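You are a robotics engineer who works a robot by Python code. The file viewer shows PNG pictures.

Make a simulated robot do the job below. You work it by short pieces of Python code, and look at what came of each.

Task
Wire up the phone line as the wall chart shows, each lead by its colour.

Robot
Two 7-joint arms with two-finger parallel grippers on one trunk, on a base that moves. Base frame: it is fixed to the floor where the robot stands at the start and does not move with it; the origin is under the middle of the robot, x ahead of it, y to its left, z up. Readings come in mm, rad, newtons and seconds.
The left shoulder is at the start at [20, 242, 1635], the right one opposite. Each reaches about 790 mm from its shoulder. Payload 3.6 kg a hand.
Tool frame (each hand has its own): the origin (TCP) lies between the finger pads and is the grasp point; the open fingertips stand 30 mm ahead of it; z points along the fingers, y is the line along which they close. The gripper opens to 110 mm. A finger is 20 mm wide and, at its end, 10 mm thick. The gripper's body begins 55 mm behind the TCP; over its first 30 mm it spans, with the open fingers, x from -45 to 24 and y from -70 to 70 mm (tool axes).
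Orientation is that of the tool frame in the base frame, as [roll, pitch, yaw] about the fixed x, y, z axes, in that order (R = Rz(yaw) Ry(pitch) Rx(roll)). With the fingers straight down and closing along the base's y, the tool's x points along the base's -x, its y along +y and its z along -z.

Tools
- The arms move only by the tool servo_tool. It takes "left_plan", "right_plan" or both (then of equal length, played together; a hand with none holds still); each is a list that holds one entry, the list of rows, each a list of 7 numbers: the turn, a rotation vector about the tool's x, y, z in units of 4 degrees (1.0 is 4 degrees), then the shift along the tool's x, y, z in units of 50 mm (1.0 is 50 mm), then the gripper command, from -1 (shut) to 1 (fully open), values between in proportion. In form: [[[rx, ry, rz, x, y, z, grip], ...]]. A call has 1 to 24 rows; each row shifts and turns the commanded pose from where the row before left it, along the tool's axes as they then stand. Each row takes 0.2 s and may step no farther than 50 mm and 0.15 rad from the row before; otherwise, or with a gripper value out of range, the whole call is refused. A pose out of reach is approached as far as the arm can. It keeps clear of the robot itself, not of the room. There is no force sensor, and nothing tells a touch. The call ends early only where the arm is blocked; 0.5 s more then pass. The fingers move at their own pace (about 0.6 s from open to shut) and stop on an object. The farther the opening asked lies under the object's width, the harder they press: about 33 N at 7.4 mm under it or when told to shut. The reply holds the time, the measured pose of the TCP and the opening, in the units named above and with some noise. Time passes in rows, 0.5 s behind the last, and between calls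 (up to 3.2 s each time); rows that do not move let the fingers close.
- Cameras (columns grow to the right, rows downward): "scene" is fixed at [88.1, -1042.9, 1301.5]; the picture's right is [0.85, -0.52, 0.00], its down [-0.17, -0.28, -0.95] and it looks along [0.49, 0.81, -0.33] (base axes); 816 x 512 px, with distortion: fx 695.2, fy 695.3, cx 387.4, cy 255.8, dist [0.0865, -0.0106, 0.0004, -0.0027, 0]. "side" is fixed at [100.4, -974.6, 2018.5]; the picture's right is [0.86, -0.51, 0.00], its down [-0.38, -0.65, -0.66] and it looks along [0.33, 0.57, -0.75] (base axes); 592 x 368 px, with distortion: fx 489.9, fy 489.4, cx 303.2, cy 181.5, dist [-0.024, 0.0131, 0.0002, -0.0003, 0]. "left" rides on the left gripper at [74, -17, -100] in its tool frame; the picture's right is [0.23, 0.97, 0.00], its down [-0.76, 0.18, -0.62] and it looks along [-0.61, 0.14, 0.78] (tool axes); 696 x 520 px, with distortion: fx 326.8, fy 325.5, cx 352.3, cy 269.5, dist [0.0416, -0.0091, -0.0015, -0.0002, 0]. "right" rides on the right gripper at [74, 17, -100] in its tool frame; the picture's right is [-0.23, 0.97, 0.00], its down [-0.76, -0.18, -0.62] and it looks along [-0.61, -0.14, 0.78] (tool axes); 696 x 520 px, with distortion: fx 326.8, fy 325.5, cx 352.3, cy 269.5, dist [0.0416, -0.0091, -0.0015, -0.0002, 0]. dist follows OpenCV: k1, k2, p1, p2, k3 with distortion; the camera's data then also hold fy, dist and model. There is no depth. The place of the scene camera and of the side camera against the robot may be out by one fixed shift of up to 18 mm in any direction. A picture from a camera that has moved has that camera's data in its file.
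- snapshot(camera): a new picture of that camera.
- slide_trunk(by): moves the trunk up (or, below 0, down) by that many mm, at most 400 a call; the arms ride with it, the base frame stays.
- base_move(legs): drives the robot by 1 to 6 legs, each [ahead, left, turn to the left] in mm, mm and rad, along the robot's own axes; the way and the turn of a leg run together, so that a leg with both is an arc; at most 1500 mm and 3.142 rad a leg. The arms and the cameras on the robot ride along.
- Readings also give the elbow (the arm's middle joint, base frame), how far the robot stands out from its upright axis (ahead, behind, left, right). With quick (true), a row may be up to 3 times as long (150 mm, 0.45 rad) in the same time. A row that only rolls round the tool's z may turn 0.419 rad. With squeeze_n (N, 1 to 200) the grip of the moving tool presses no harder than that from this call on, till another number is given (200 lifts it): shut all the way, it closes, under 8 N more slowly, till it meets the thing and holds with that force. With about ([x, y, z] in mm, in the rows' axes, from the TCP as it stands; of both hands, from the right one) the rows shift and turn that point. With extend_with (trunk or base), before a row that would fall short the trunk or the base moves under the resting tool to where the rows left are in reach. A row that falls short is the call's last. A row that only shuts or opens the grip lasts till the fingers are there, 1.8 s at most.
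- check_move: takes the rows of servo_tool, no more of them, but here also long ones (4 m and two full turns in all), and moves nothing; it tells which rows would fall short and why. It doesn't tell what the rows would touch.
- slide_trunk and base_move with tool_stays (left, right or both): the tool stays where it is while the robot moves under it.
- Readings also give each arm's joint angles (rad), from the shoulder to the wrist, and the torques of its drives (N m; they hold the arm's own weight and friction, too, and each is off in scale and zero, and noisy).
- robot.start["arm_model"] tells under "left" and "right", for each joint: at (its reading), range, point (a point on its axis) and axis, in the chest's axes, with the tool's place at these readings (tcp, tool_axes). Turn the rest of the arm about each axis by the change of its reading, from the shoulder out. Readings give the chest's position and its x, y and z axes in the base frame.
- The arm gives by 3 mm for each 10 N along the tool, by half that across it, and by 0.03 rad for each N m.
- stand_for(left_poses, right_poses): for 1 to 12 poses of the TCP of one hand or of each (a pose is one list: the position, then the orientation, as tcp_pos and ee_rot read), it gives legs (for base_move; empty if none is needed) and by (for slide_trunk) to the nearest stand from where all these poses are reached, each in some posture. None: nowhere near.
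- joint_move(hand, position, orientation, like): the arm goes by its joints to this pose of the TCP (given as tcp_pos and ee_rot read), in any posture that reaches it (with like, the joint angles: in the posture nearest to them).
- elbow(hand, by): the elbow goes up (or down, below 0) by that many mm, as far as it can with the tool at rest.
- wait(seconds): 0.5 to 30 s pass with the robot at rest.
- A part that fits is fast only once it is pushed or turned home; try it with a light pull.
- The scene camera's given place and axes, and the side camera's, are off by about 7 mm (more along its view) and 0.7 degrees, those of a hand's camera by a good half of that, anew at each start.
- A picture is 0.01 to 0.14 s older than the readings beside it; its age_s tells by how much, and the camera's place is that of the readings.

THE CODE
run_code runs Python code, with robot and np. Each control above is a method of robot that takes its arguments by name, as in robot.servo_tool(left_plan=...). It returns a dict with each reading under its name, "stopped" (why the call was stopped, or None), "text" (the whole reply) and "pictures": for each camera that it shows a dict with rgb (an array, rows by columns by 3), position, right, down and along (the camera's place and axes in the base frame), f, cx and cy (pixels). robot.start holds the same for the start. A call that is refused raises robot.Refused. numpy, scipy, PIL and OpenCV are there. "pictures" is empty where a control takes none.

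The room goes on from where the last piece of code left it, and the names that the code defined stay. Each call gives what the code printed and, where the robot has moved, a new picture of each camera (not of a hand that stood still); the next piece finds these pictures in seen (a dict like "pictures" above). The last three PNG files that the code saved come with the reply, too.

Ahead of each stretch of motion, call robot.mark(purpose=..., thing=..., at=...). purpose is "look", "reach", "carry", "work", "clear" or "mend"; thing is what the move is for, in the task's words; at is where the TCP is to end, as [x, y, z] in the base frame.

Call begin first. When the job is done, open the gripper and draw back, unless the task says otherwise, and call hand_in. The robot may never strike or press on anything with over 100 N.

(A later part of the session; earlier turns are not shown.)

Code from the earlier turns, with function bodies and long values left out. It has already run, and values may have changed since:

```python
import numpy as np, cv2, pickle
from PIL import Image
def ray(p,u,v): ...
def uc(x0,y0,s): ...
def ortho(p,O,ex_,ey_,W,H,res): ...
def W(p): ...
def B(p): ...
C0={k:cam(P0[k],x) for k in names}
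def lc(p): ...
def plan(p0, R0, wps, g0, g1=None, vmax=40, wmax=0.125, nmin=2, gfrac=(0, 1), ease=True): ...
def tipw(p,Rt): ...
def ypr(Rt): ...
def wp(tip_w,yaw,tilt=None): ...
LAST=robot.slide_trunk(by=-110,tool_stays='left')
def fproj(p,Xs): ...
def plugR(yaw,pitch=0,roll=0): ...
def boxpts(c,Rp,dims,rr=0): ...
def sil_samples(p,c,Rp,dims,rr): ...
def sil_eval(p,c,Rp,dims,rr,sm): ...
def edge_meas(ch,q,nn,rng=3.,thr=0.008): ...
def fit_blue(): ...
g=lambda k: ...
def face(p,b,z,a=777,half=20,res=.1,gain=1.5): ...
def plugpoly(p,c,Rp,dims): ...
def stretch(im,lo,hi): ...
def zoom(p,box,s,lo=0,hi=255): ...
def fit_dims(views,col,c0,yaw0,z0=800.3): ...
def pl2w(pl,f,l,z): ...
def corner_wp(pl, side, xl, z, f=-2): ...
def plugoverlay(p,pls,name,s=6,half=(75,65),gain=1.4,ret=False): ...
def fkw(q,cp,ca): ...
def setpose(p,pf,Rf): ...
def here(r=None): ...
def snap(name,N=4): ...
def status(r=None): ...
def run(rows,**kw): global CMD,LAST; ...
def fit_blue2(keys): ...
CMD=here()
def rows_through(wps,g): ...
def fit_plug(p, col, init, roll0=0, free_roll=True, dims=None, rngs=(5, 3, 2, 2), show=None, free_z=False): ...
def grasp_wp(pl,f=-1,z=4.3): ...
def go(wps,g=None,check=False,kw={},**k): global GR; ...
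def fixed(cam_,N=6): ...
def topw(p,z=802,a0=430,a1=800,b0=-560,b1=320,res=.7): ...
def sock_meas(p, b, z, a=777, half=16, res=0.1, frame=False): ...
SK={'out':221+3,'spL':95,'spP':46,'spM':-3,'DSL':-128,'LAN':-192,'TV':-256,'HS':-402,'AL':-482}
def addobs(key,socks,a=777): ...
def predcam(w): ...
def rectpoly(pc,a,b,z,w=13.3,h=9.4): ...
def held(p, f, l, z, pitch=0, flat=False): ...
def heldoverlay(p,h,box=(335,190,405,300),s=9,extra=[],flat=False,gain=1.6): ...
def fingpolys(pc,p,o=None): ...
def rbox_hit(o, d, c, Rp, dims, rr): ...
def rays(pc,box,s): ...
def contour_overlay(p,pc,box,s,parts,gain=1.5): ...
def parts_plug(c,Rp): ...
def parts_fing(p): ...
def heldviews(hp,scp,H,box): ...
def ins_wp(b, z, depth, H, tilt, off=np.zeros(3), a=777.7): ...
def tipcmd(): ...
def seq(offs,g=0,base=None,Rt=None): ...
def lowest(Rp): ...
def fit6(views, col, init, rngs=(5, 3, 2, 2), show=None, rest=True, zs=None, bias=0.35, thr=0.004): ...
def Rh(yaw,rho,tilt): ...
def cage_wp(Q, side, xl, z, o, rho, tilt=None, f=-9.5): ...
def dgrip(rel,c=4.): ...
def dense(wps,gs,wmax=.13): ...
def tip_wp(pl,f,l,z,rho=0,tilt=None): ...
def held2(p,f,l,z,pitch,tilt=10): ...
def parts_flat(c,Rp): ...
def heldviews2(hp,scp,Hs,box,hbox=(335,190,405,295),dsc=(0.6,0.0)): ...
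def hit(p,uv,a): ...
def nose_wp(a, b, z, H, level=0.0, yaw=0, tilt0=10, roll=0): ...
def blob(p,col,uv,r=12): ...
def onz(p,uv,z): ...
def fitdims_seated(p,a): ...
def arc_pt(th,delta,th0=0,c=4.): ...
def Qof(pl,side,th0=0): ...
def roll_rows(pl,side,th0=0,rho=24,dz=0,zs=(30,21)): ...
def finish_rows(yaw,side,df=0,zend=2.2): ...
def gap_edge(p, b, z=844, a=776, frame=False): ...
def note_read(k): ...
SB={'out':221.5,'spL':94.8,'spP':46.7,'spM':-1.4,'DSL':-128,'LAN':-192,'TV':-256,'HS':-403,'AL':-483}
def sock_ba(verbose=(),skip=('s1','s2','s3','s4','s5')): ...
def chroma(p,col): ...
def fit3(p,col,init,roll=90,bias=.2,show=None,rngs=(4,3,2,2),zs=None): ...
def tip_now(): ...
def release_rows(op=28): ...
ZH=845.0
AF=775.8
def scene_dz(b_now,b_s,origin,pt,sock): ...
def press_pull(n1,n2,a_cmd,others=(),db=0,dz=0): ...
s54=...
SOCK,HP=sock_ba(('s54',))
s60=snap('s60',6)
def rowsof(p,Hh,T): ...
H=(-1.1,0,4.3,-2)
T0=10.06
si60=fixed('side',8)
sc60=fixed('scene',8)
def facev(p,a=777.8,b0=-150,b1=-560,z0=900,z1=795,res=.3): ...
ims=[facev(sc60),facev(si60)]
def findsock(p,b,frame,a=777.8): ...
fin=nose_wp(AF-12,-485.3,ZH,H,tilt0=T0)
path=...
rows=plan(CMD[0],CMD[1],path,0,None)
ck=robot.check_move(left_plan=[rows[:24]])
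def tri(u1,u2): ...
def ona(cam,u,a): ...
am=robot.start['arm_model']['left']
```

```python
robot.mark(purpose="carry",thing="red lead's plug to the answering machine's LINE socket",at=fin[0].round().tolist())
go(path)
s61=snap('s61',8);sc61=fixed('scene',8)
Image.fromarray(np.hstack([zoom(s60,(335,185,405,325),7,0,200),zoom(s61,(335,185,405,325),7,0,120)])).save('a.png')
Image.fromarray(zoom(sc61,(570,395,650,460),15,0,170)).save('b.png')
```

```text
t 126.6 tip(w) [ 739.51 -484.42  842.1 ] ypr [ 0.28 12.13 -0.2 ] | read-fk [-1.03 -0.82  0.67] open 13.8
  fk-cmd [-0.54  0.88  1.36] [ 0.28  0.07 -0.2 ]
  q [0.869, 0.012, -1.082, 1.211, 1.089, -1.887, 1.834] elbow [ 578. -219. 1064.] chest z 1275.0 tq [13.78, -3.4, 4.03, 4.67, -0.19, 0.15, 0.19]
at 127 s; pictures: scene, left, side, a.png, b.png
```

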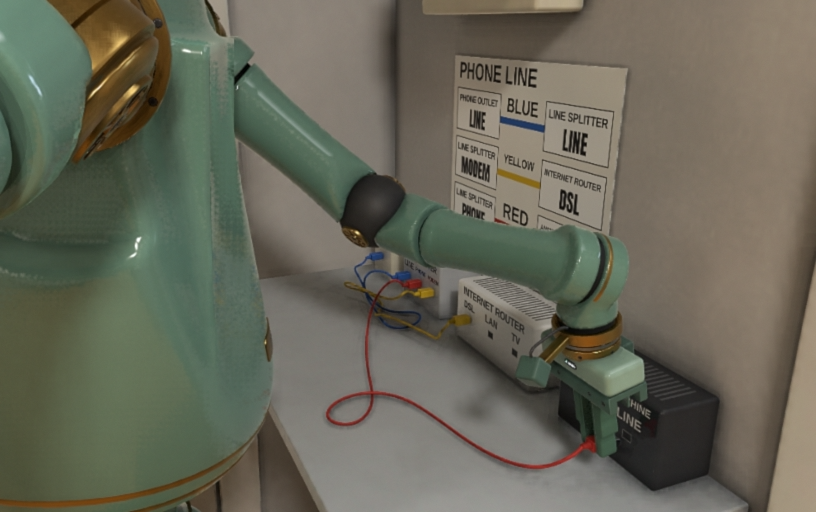

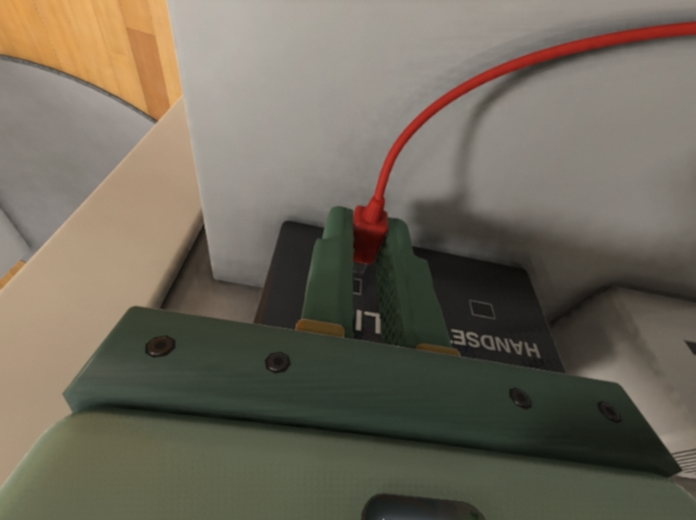

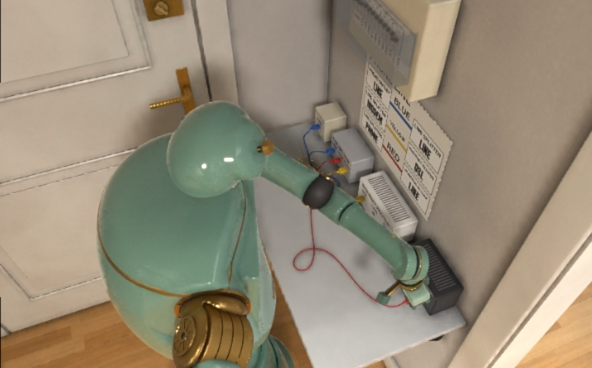

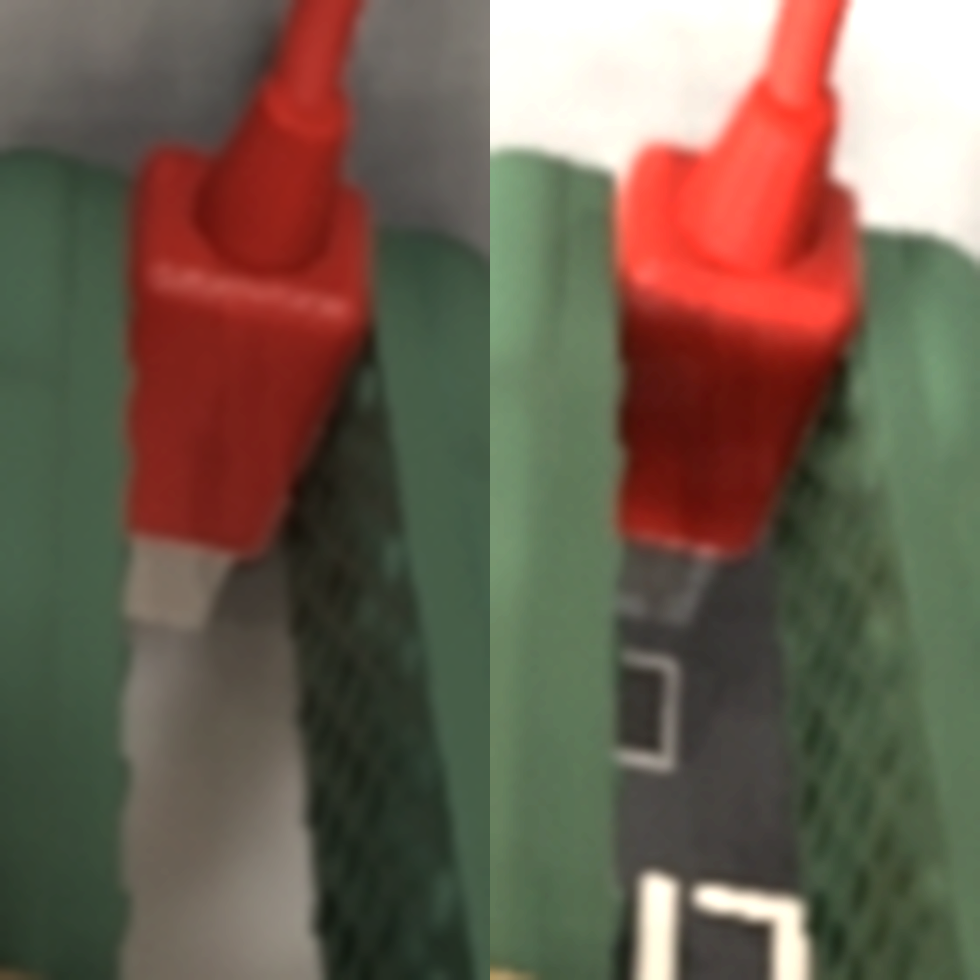

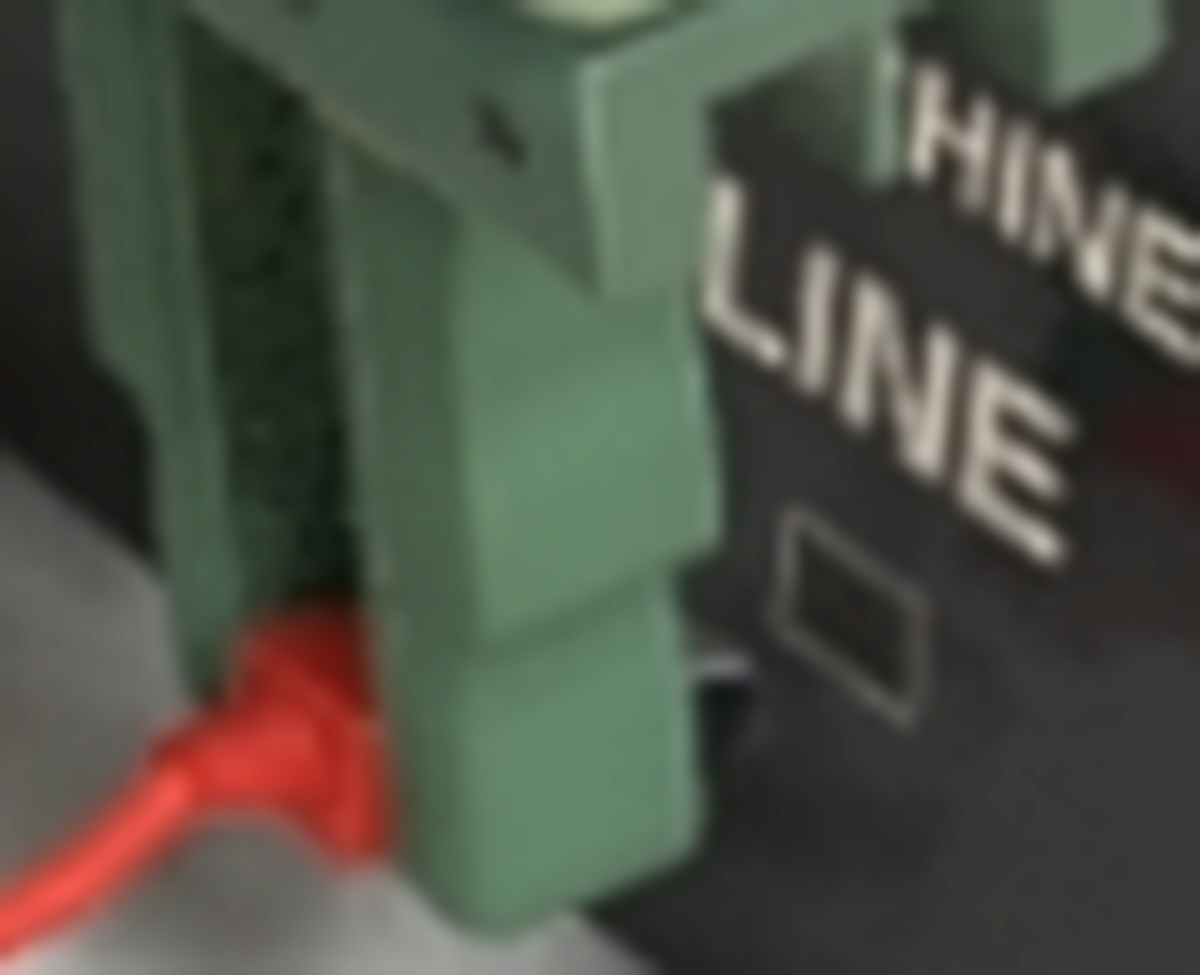

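```python
pc=lc(s61)
def orth(b,z=843,a=777.8,half=14,res=.05):
    N=int(2*half/res);return ortho(pc,B([a,b+half,z+half]),B([0,-1,0]),[0,0,-1],N,N,res)
o1,o2=orth(-403.2),orth(-483.5)
Image.fromarray(stretch(np.hstack([o1,o2]),0,130)).save('a.png')
g1=o1.astype('f4').mean(2);g2=o2.astype('f4').mean(2)
def pk(prof,lo,hi):
    s=prof[lo:hi];i=int(np.argmax(s));w=np.clip(s-(s.max()+np.median(prof))/2,0,None);w[:max(0,i-25)]=0;w[i+25:]=0;return lo+(w*np.arange(len(s))).sum()/w.sum()
hp=g1[230:330].mean(0);vp=g1[:,200:360].mean(1)
l,r_=pk(hp,60,240),pk(hp,320,520);t,b_=pk(vp,60,260),pk(vp,300,500)
print('HS b',-403.2+14-(l+r_)/2*.05,'w',(r_-l)*.05,'z',857-(t+b_)/2*.05,'h',(b_-t)*.05)
hp=g2[230:330].mean(0);l2=pk(hp,60,220);vp=g2[:,int(l2)+25:int(l2)+90].mean(1);t2,b2_=pk(vp,60,260),pk(vp,300,450)
bAL=-483.5+14-(l2+(r_-l)/2)*.05;zAL=857-(t2+b2_)/2*.05
print('AL b',bAL,'z',zAL,'h',(b2_-t2)*.05)
print(gap_edge(s61,-483.5,frame=True))
print('TV',sock_meas(s61,-258.3,843,777))
```

```text
HS b -404.65530476988556 w 13.578415636758137 z 845.1593773030445 h 9.82506174525291
AL b -483.54313764851656 z 845.1917994893846 h 9.838047662110206
(array([358.97, 286.26]), (-484.52, 846.58, 0.884))
TV (array([699.09, 349.44]), (-261.35, 846.05, 0.346))
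at 127 s; pictures: a.png
```

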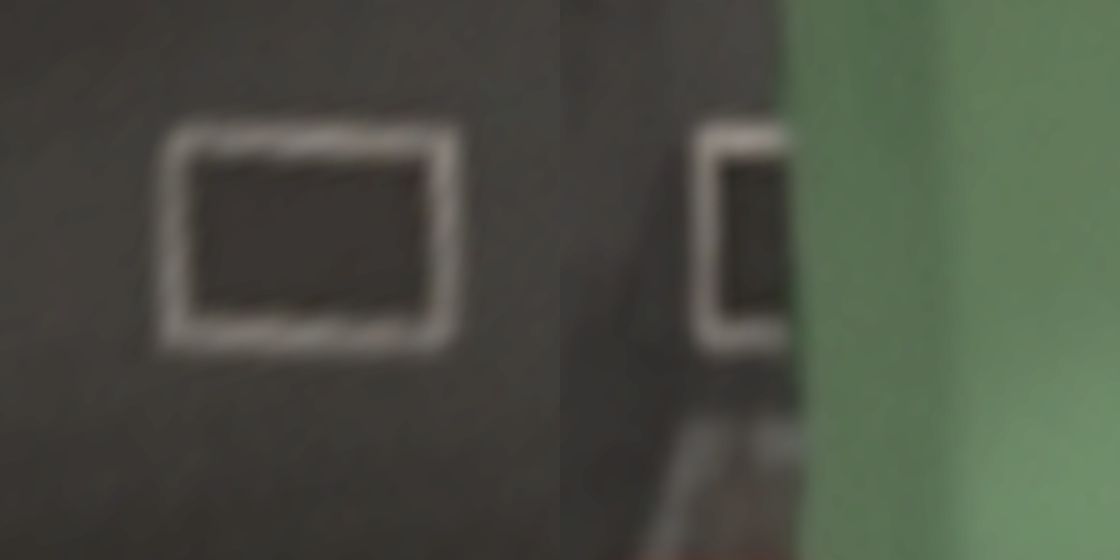

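```python
u=uc(570,395,15)
def hb(uv,b_):
    o,d=ray(C0['scene'],*u(*uv));o=W(o);d=W(d);return o+d*(b_-o[1])/d[1]
c,Rp=held2(s61,*H,tilt=T0);nose=W(c+Rp@[25,0,0]);print('nose fk',nose,'cam',W(lc(s61)['position']))
S=hb((851,616),bAL);print('sock scene',S)
for nm,uv,q in[('nose TR',(750,662),[25,-5.4,3.9]),('rear BR',(368,862),[-12.1,-7.1,-6.1]),('boot',(175,772),[-22.8,0,0])]:
    m=W(c+Rp@np.array(q));x=hb(uv,m[1]);print(nm,'model',m,'scene',x,'off',x-m,'-> sock in fk',S-(x-m))
sc_=dict(sc61)
parts=parts_flat(c,Rp)
try:
    Image.fromarray(contour_overlay(sc61,sc61,(570,410,640,465),16,parts,1.5)).save('a.png')
except Exception as e:print(e)
```

```text
nose fk [ 763.26 -484.31  846.39] cam [ 638.35 -508.09  953.41]
sock scene [ 777.66 -483.54  843.13]
nose TR model [ 763.27 -489.7   850.31] scene [ 762.44 -489.7   846.8 ] off [-0.83  0.   -3.5 ] -> sock in fk [ 778.49 -483.54  846.63]
rear BR model [ 726.19 -491.58  840.27] scene [ 726.86 -491.58  840.38] off [0.66 0.   0.11] -> sock in fk [ 776.99 -483.54  843.02]
boot model [ 715.46 -484.51  846.33] scene [ 714.77 -484.51  846.67] off [-0.69  0.    0.34] -> sock in fk [ 778.34 -483.54  842.79]
at 127 s; pictures: a.png
```

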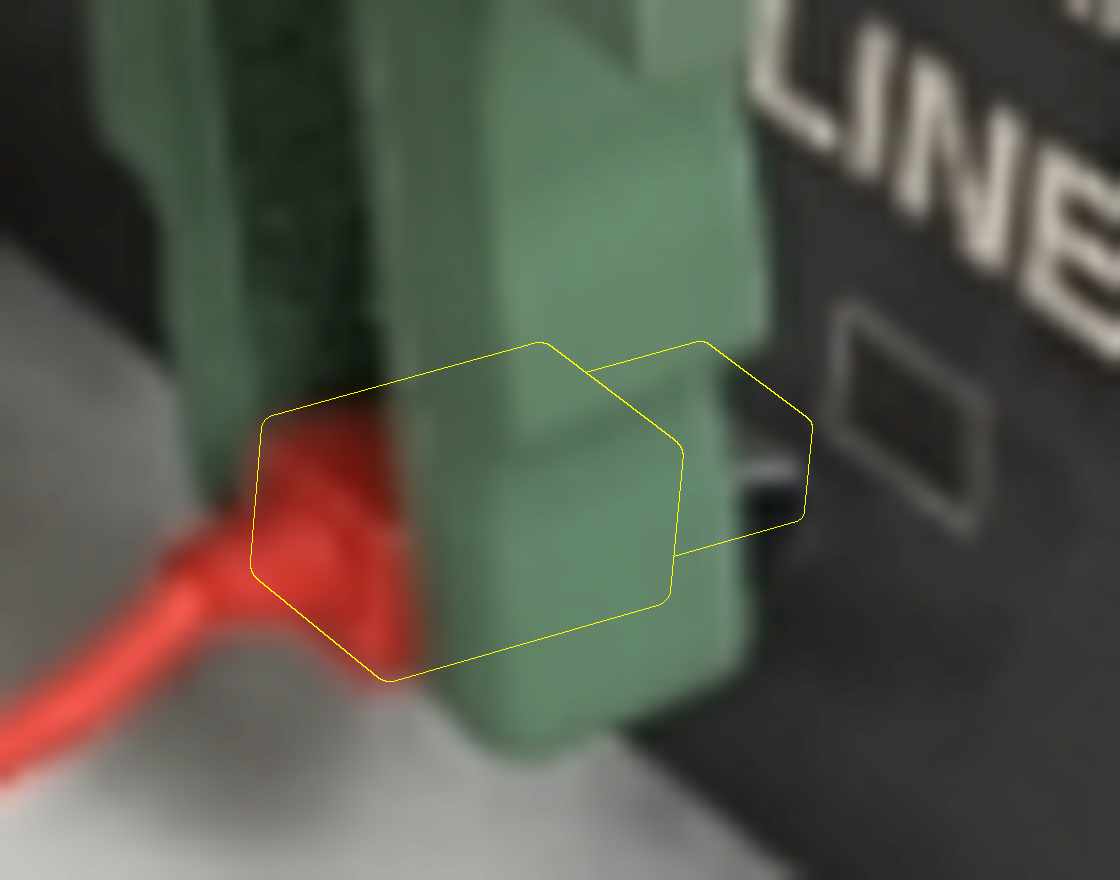

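```python
uh=uc(335,185,7)
def hray(p,uv):
    o,d=ray(lc(p),*uh(*uv));return W(o),W(d)
o,dn=hray(s61,(165,619))
ds=np.array([777.8,bAL,zAL])-o
for A in(777.8,778.6,779.5,780.5):
    Sx=o+ds*(A-o[0])/ds[0];N_=o+dn*(A-15.2-o[0])/dn[0]
    print(A,'sock',Sx,'nose top',N_,'dz',N_[2]-Sx[2])
# same for the last insertion
o4,d4=hray(s54,(165,630));print('s54 cam',o4)
for a in(762,763,764):print(a,o4+d4*(a-o4[0])/d4[0]+np.array([.28,-1.14,-.45]))
print(SOCK['spP'])
Image.fromarray(np.hstack([zoom(s54,(345,245,385,305),12,0,130),zoom(s61,(345,245,385,305),12,0,90)])).save('a.png')
Image.fromarray(zoom(sc61,(605,420,640,455),26,20,110)).save('b.png')
```

```text
777.8 sock [ 777.8  -483.54  845.19] nose top [ 762.6  -481.59  848.73] dz 3.5426616255962244
778.6 sock [ 778.6  -483.4   844.57] nose top [ 763.4  -481.42  848.06] dz 3.4895186618448406
779.5 sock [ 779.5  -483.24  843.87] nose top [ 764.3  -481.23  847.3 ] dz 3.429732827624548
780.5 sock [ 780.5  -483.07  843.1 ] nose top [ 765.3  -481.01  846.46] dz 3.3633041229354603
s54 cam [645.42  22.78 956.83]
762 [762.28  47.65 847.82]
763 [763.28  47.88 846.89]
764 [764.28  48.1  845.96]
[777.88  46.39 842.62]
at 127 s; pictures: a.png, b.png
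```

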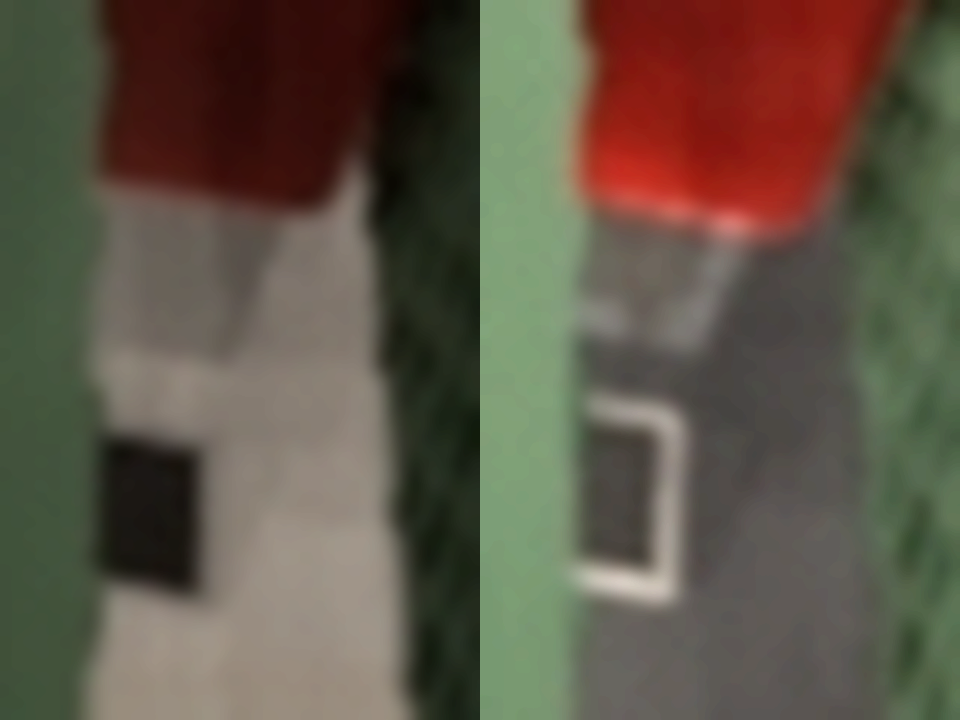

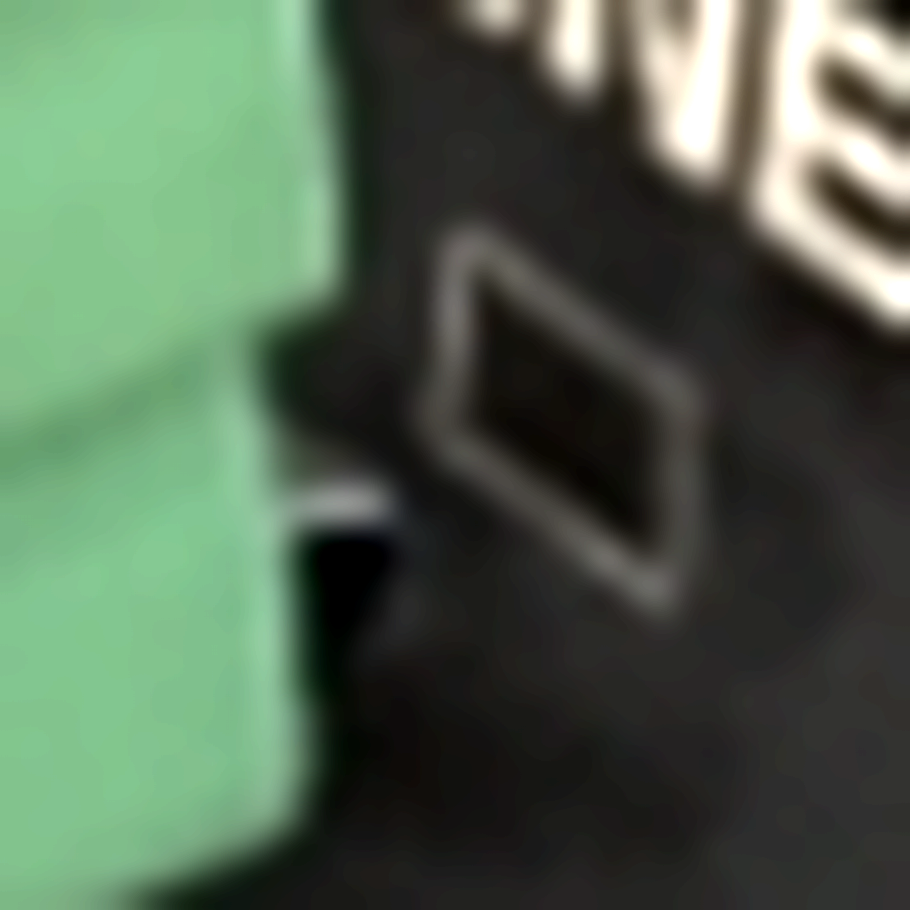

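```python
db,dz=1.0,0.1
robot.mark(purpose="work",thing="red lead's plug into the answering machine's LINE socket",at=(CMD[0]+B([30,0,0])).round().tolist())
run(seq([(5,db,dz),(10,db,dz),(13.3,db,dz),(16.5,db,dz),(19.7,db,dz)]));status()
s62=snap('s62',6);sc62=fixed('scene',8)
Image.fromarray(np.hstack([zoom(s61,(335,185,405,305),7,0,120),zoom(s62,(335,185,405,305),7,0,120)])).save('a.png')
Image.fromarray(zoom(sc62,(580,405,650,460),14,0,170)).save('b.png')
```

```text
t 127.8 tip(w) [ 757.36 -483.07  840.9 ] ypr [ 0.39 11.85 -0.31] | read-fk [-0.15 -0.58  0.64] open 13.8
  fk-cmd [-2.39  1.23  0.06] [ 0.39 -0.21 -0.31]
  q [0.901, -0.002, -1.066, 1.127, 1.084, -1.834, 1.763] elbow [ 582. -225. 1072.] chest z 1273.9 tq [15.43, -2.66, 4.49, 4.29, -0.61, 0.03, 0.18]
at 128 s; pictures: scene, left, side, a.png, b.png
```

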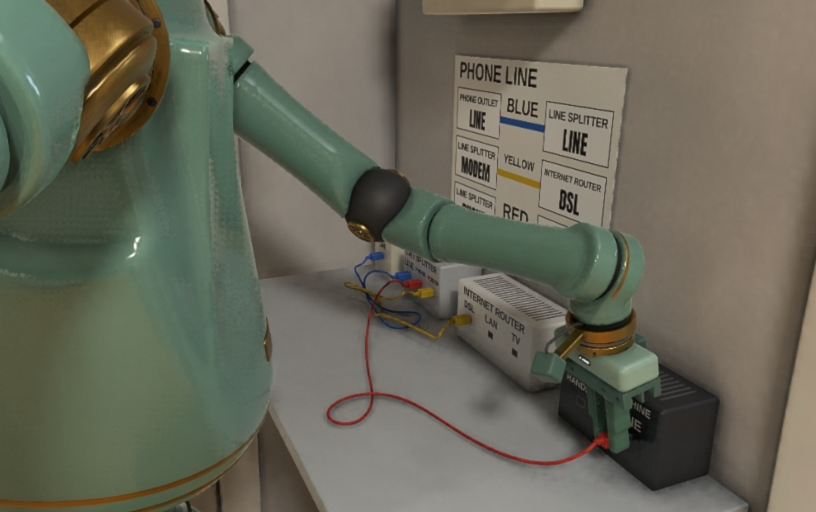

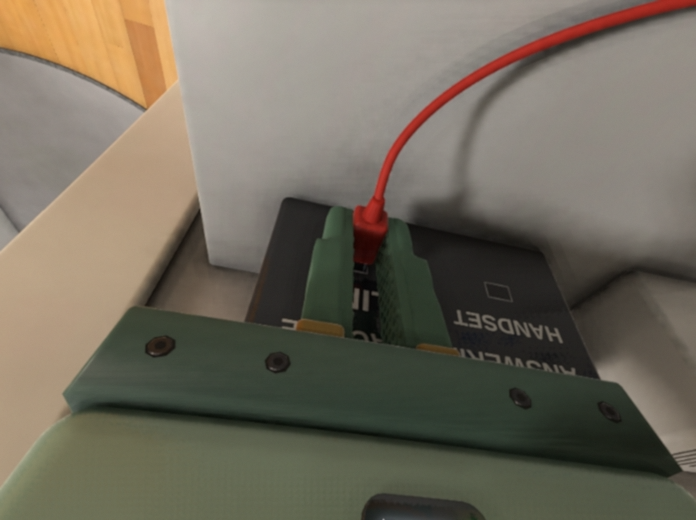

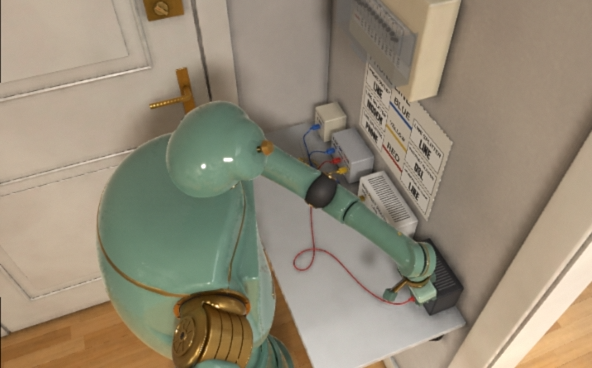

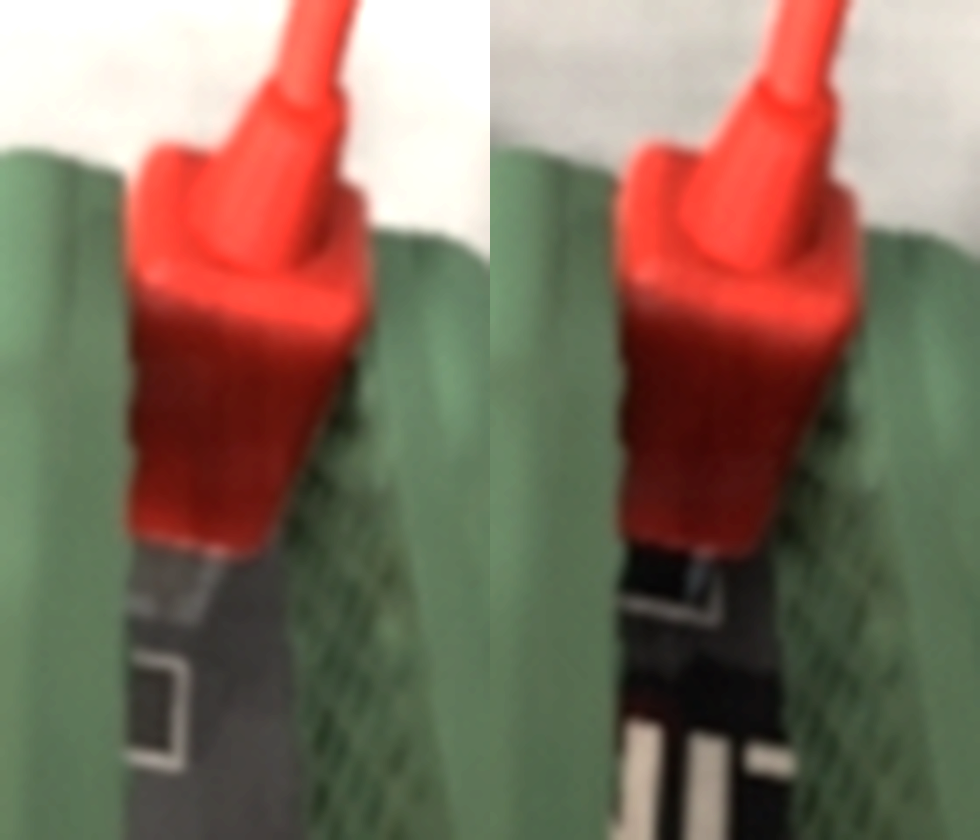

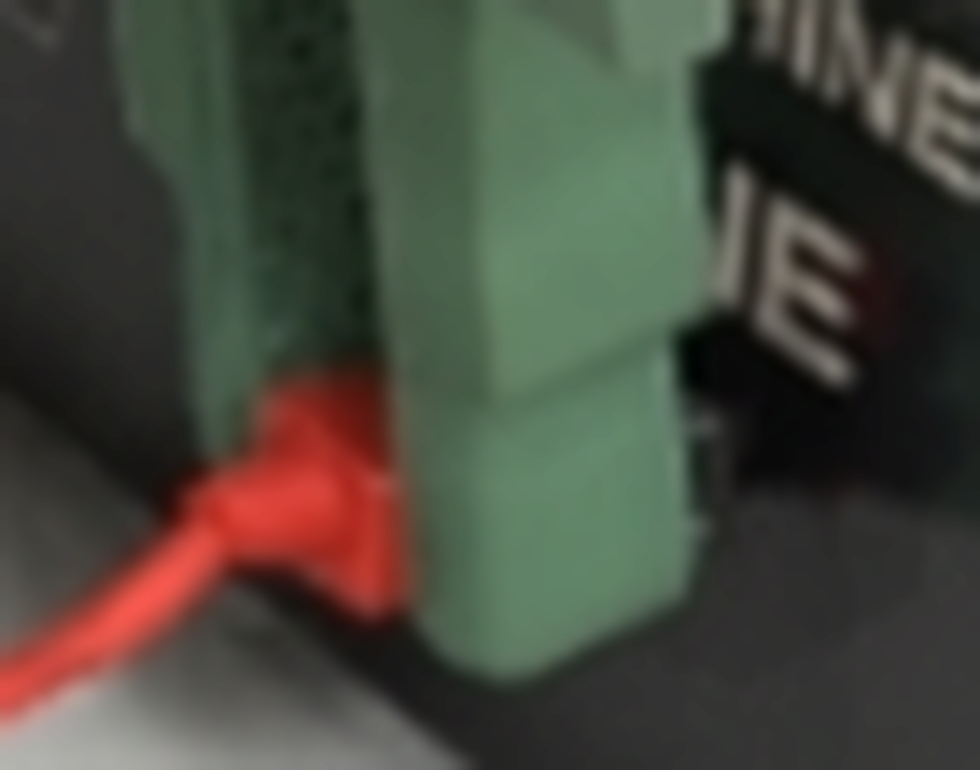

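```python
robot.mark(purpose="work",thing="press the red plug home in the answering machine's LINE socket and try it with a light pull",at=(CMD[0]+B([6,0,0])).round().tolist())
press_pull('s63','s64',772.5)
sc64=fixed('scene',8)
Image.fromarray(zoom(sc64,(580,405,650,460),14,0,170)).save('b.png')
```

```text
t 129.0 tip(w) [ 765.82 -482.37  840.56] ypr [ 0.34 11.34 -0.15] | read-fk [ 0.17 -1.4   1.22] open 13.8
  fk-cmd [-6.68  1.93 -0.28] [ 0.34 -0.72 -0.15]
  q [0.923, -0.017, -1.059, 1.063, 1.087, -1.803, 1.717] elbow [ 588. -231. 1078.] chest z 1274.3 tq [20.63, -1.05, 5.82, 3.67, -2.53, 0.59, 0.07]
home 765.8852918854727
t 129.8 tip(w) [ 766.09 -484.46  841.51] ypr [ 0.33 12.61 -0.39] | read-fk [ 0.03  0.68 -0.09] open 13.8
  fk-cmd [ 3.41 -0.16  0.67] [ 0.33  0.55 -0.39]
  q [0.909, -0.005, -1.065, 1.107, 1.065, -1.81, 1.742] elbow [ 586. -226. 1075.] chest z 1274.8 tq [10.73, -4.92, 2.6, 4.76, 1.37, -0.04, 0.25]
at 130 s; pictures: scene, left, side, a.png, b.png
```

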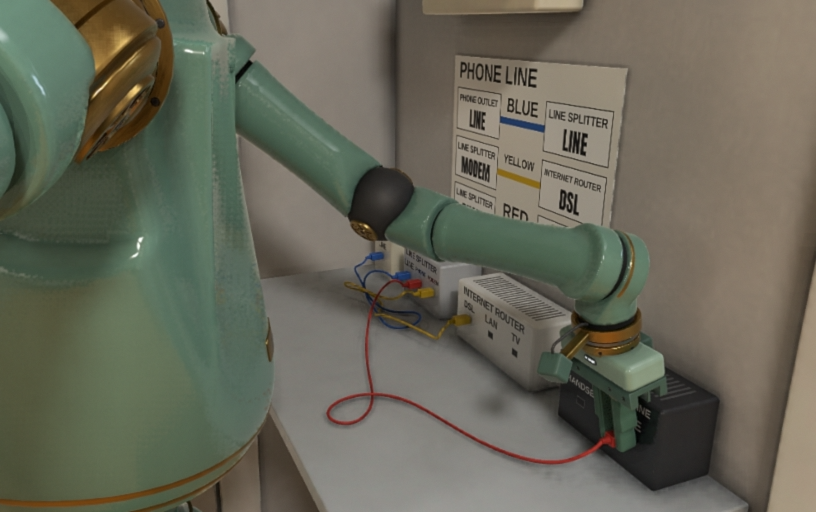

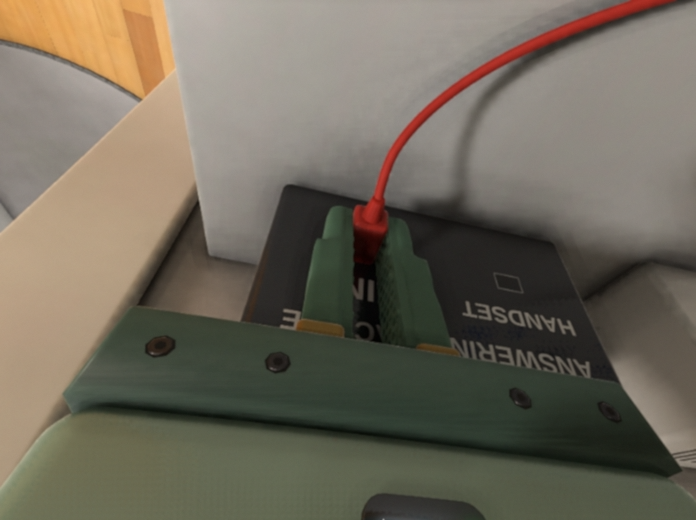

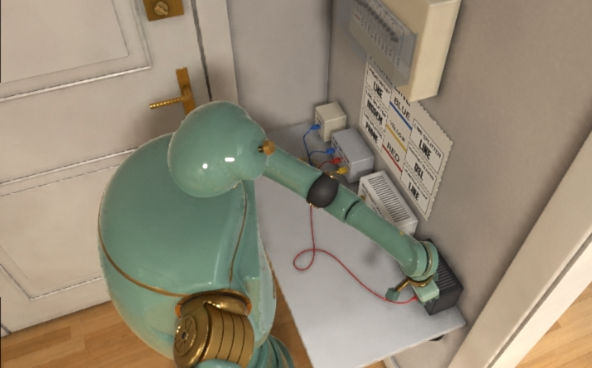

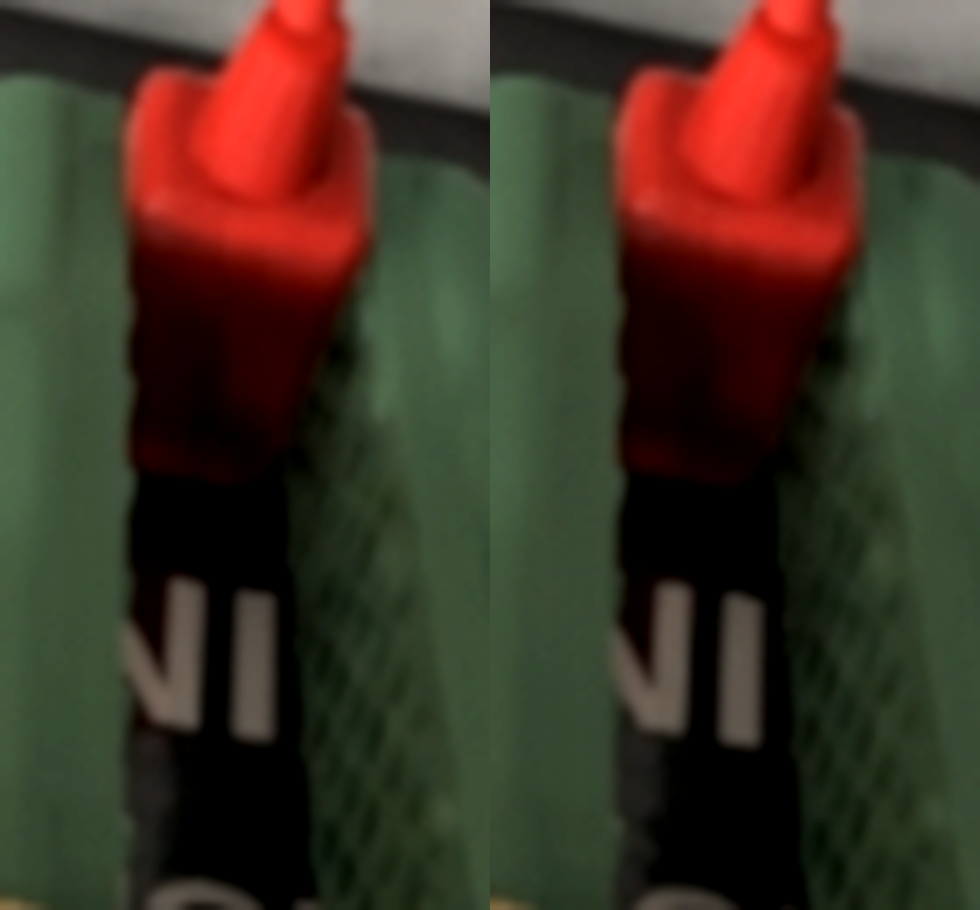

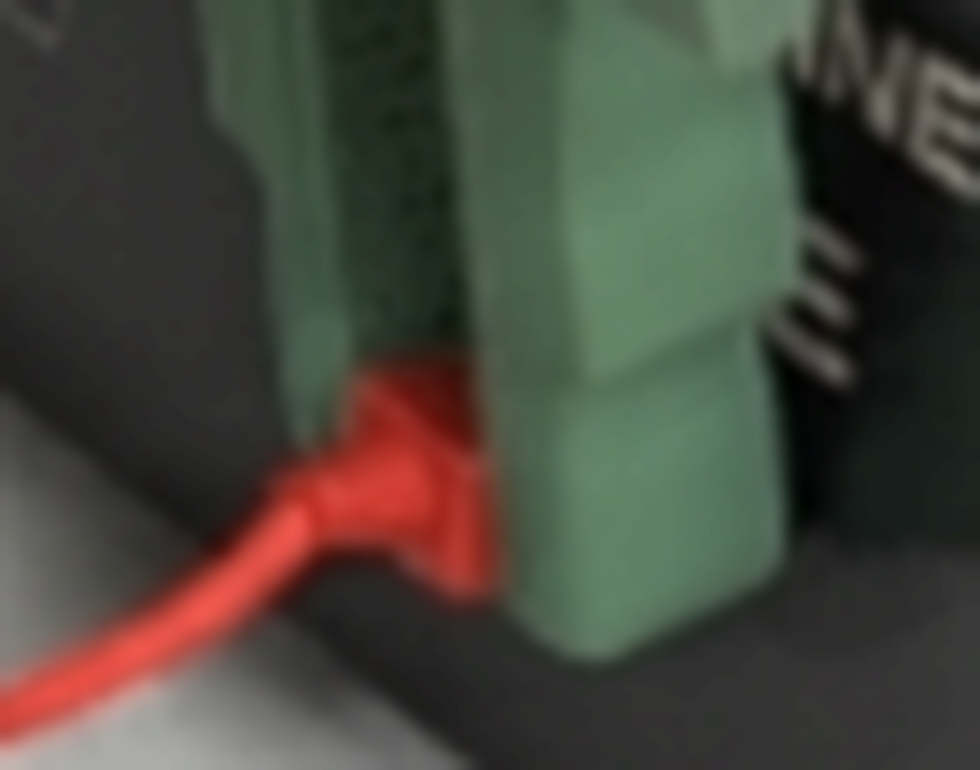

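```python
path=[wp([756,-483.5,882],0,12),wp([722,-470,945],0,10),wp([680,-440,985],0,10)]
robot.mark(purpose="clear",thing="red plug seated in the answering machine's LINE socket",at=path[-1][0].round().tolist())
run(release_rows(32));GR=32
go(path,110,gfrac=(.3,1))
s65=snap('s65',6);sc65=fixed('scene',8);si65=fixed('side',8)
Image.fromarray(zoom(sc65,(335,215,545,365),6)).save('a.png')
Image.fromarray(zoom(sc65,(540,350,730,500),5,0,200)).save('b.png')
Image.fromarray(zoom(si65,(280,90,480,330),5)).save('c.png')
```

```text
t 132.2 tip(w) [ 679.97 -440.05  987.46] ypr [-0.07 10.24 -0.43] | read-fk [ 0.36 -0.15 -0.58] open 109.6
  fk-cmd [-0.03 -0.05  2.46] [-0.07  0.24 -0.43]
  q [1.121, 0.246, -1.197, 1.81, 1.838, -2.419, 2.515] elbow [ 636. -158. 1124.] chest z 1275.4 tq [13.89, -1.0, 5.82, 2.33, -0.06, 0.05, 0.19]
at 132 s; pictures: scene, left, side, a.png, b.png, c.png
```

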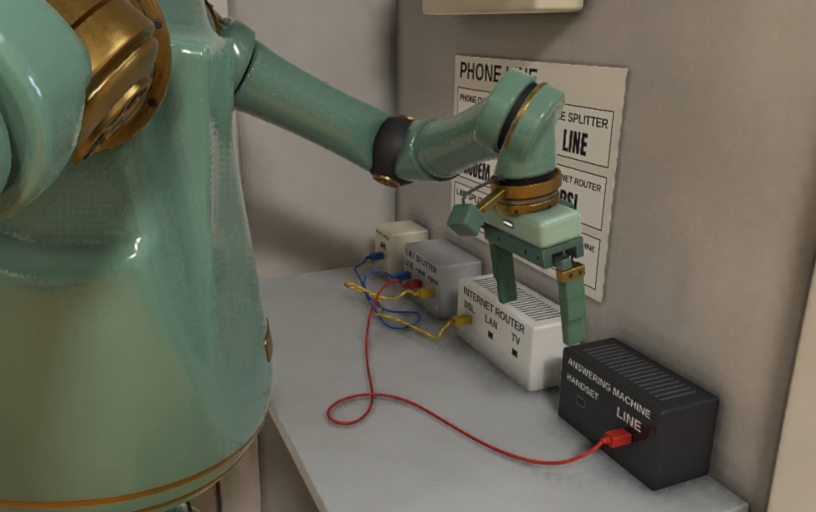

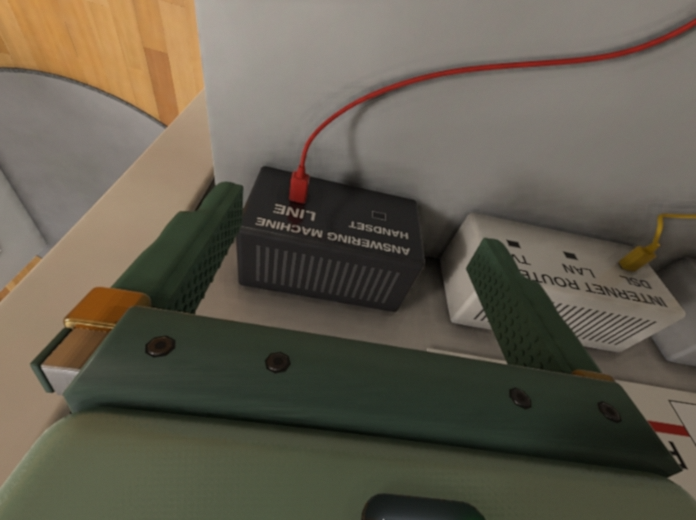

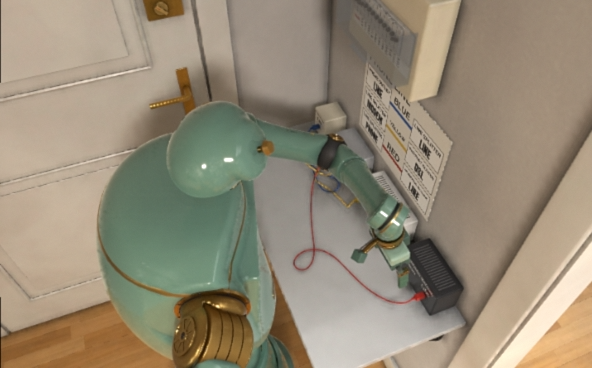

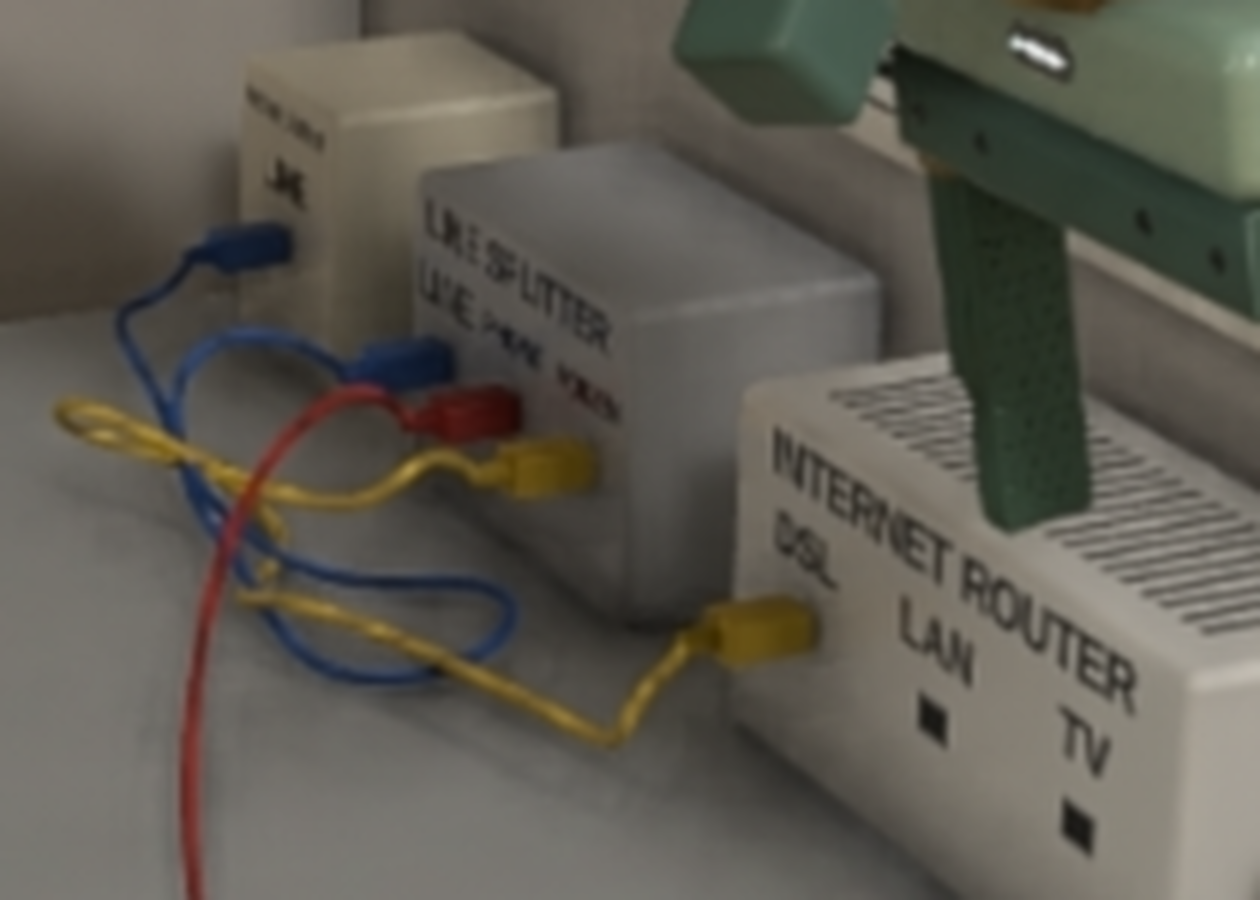

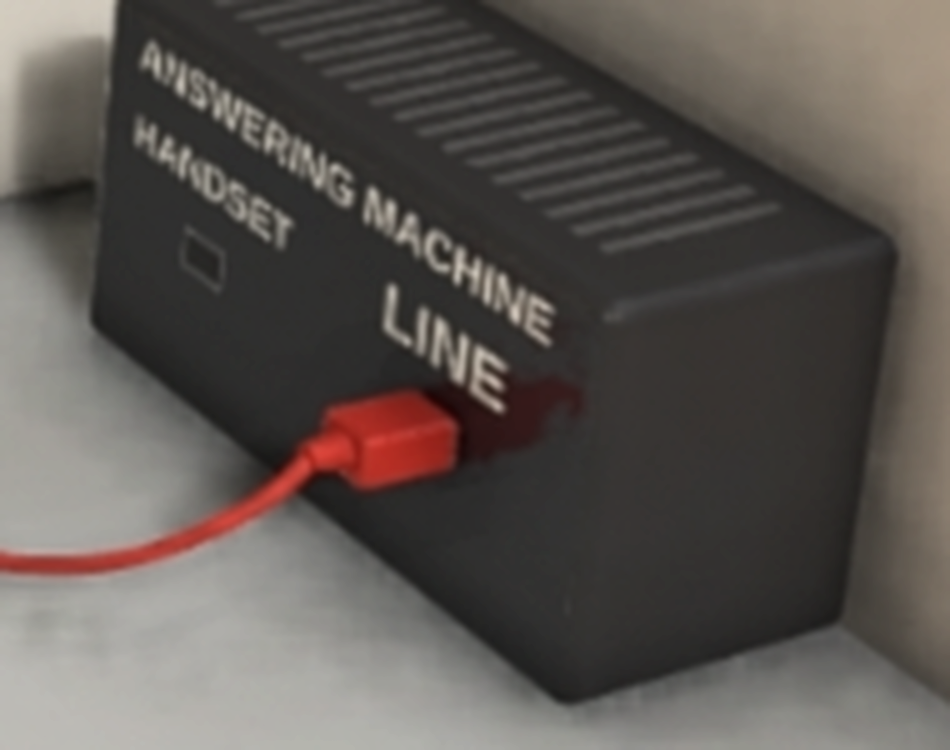

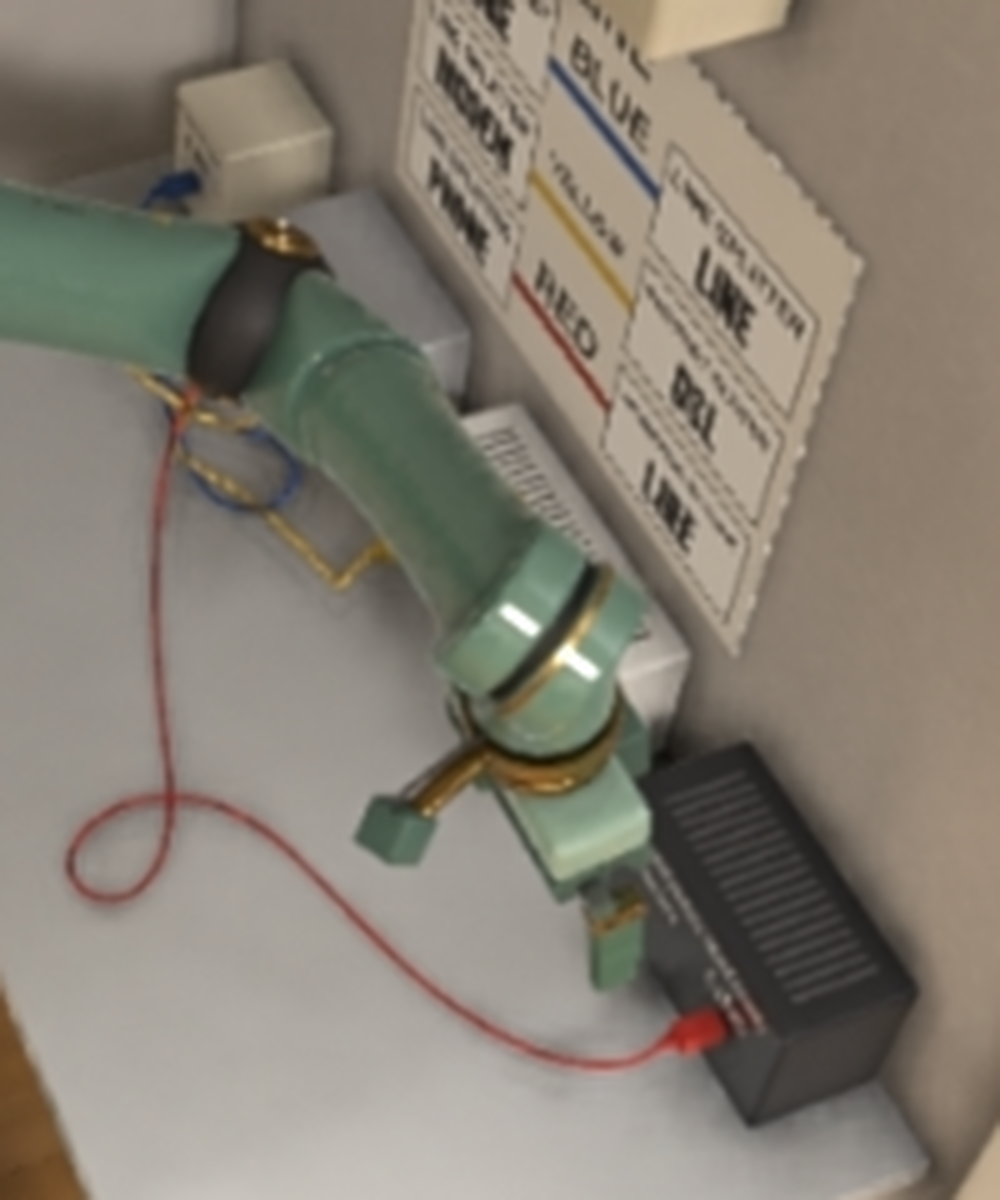

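```python
ims=[]
for k,b_ in(('out',221.9),('spL',94.4),('spP',46.4),('spM',-1.7),('DSL',-128.8),('AL',-483.5)):
    res=.15;im=ortho(sc65,B([735,b_-7.4,865]),B([1,0,0]),[0,0,-1],int(55/res),int(45/res),res).copy();im=stretch(im,0,190)
    for a in(753,777.8):cv2.line(im,(int((a-735)/res),0),(int((a-735)/res),60),(0,255,0),1);cv2.line(im,(int((a-735)/res),230),(int((a-735)/res),300),(0,255,0),1)
    cv2.putText(im,k,(5,20),0,.7,(255,255,255),2);ims.append(im)
Image.fromarray(np.vstack([np.hstack(ims[:3]),np.hstack(ims[3:])])).save('a.png')
Image.fromarray(np.hstack([zoom(s65,(265,150,345,230),7,0,170),zoom(s65,(600,210,690,290),7,0,200)])).save('b.png')
```

```text
at 132 s; pictures: a.png, b.png
```

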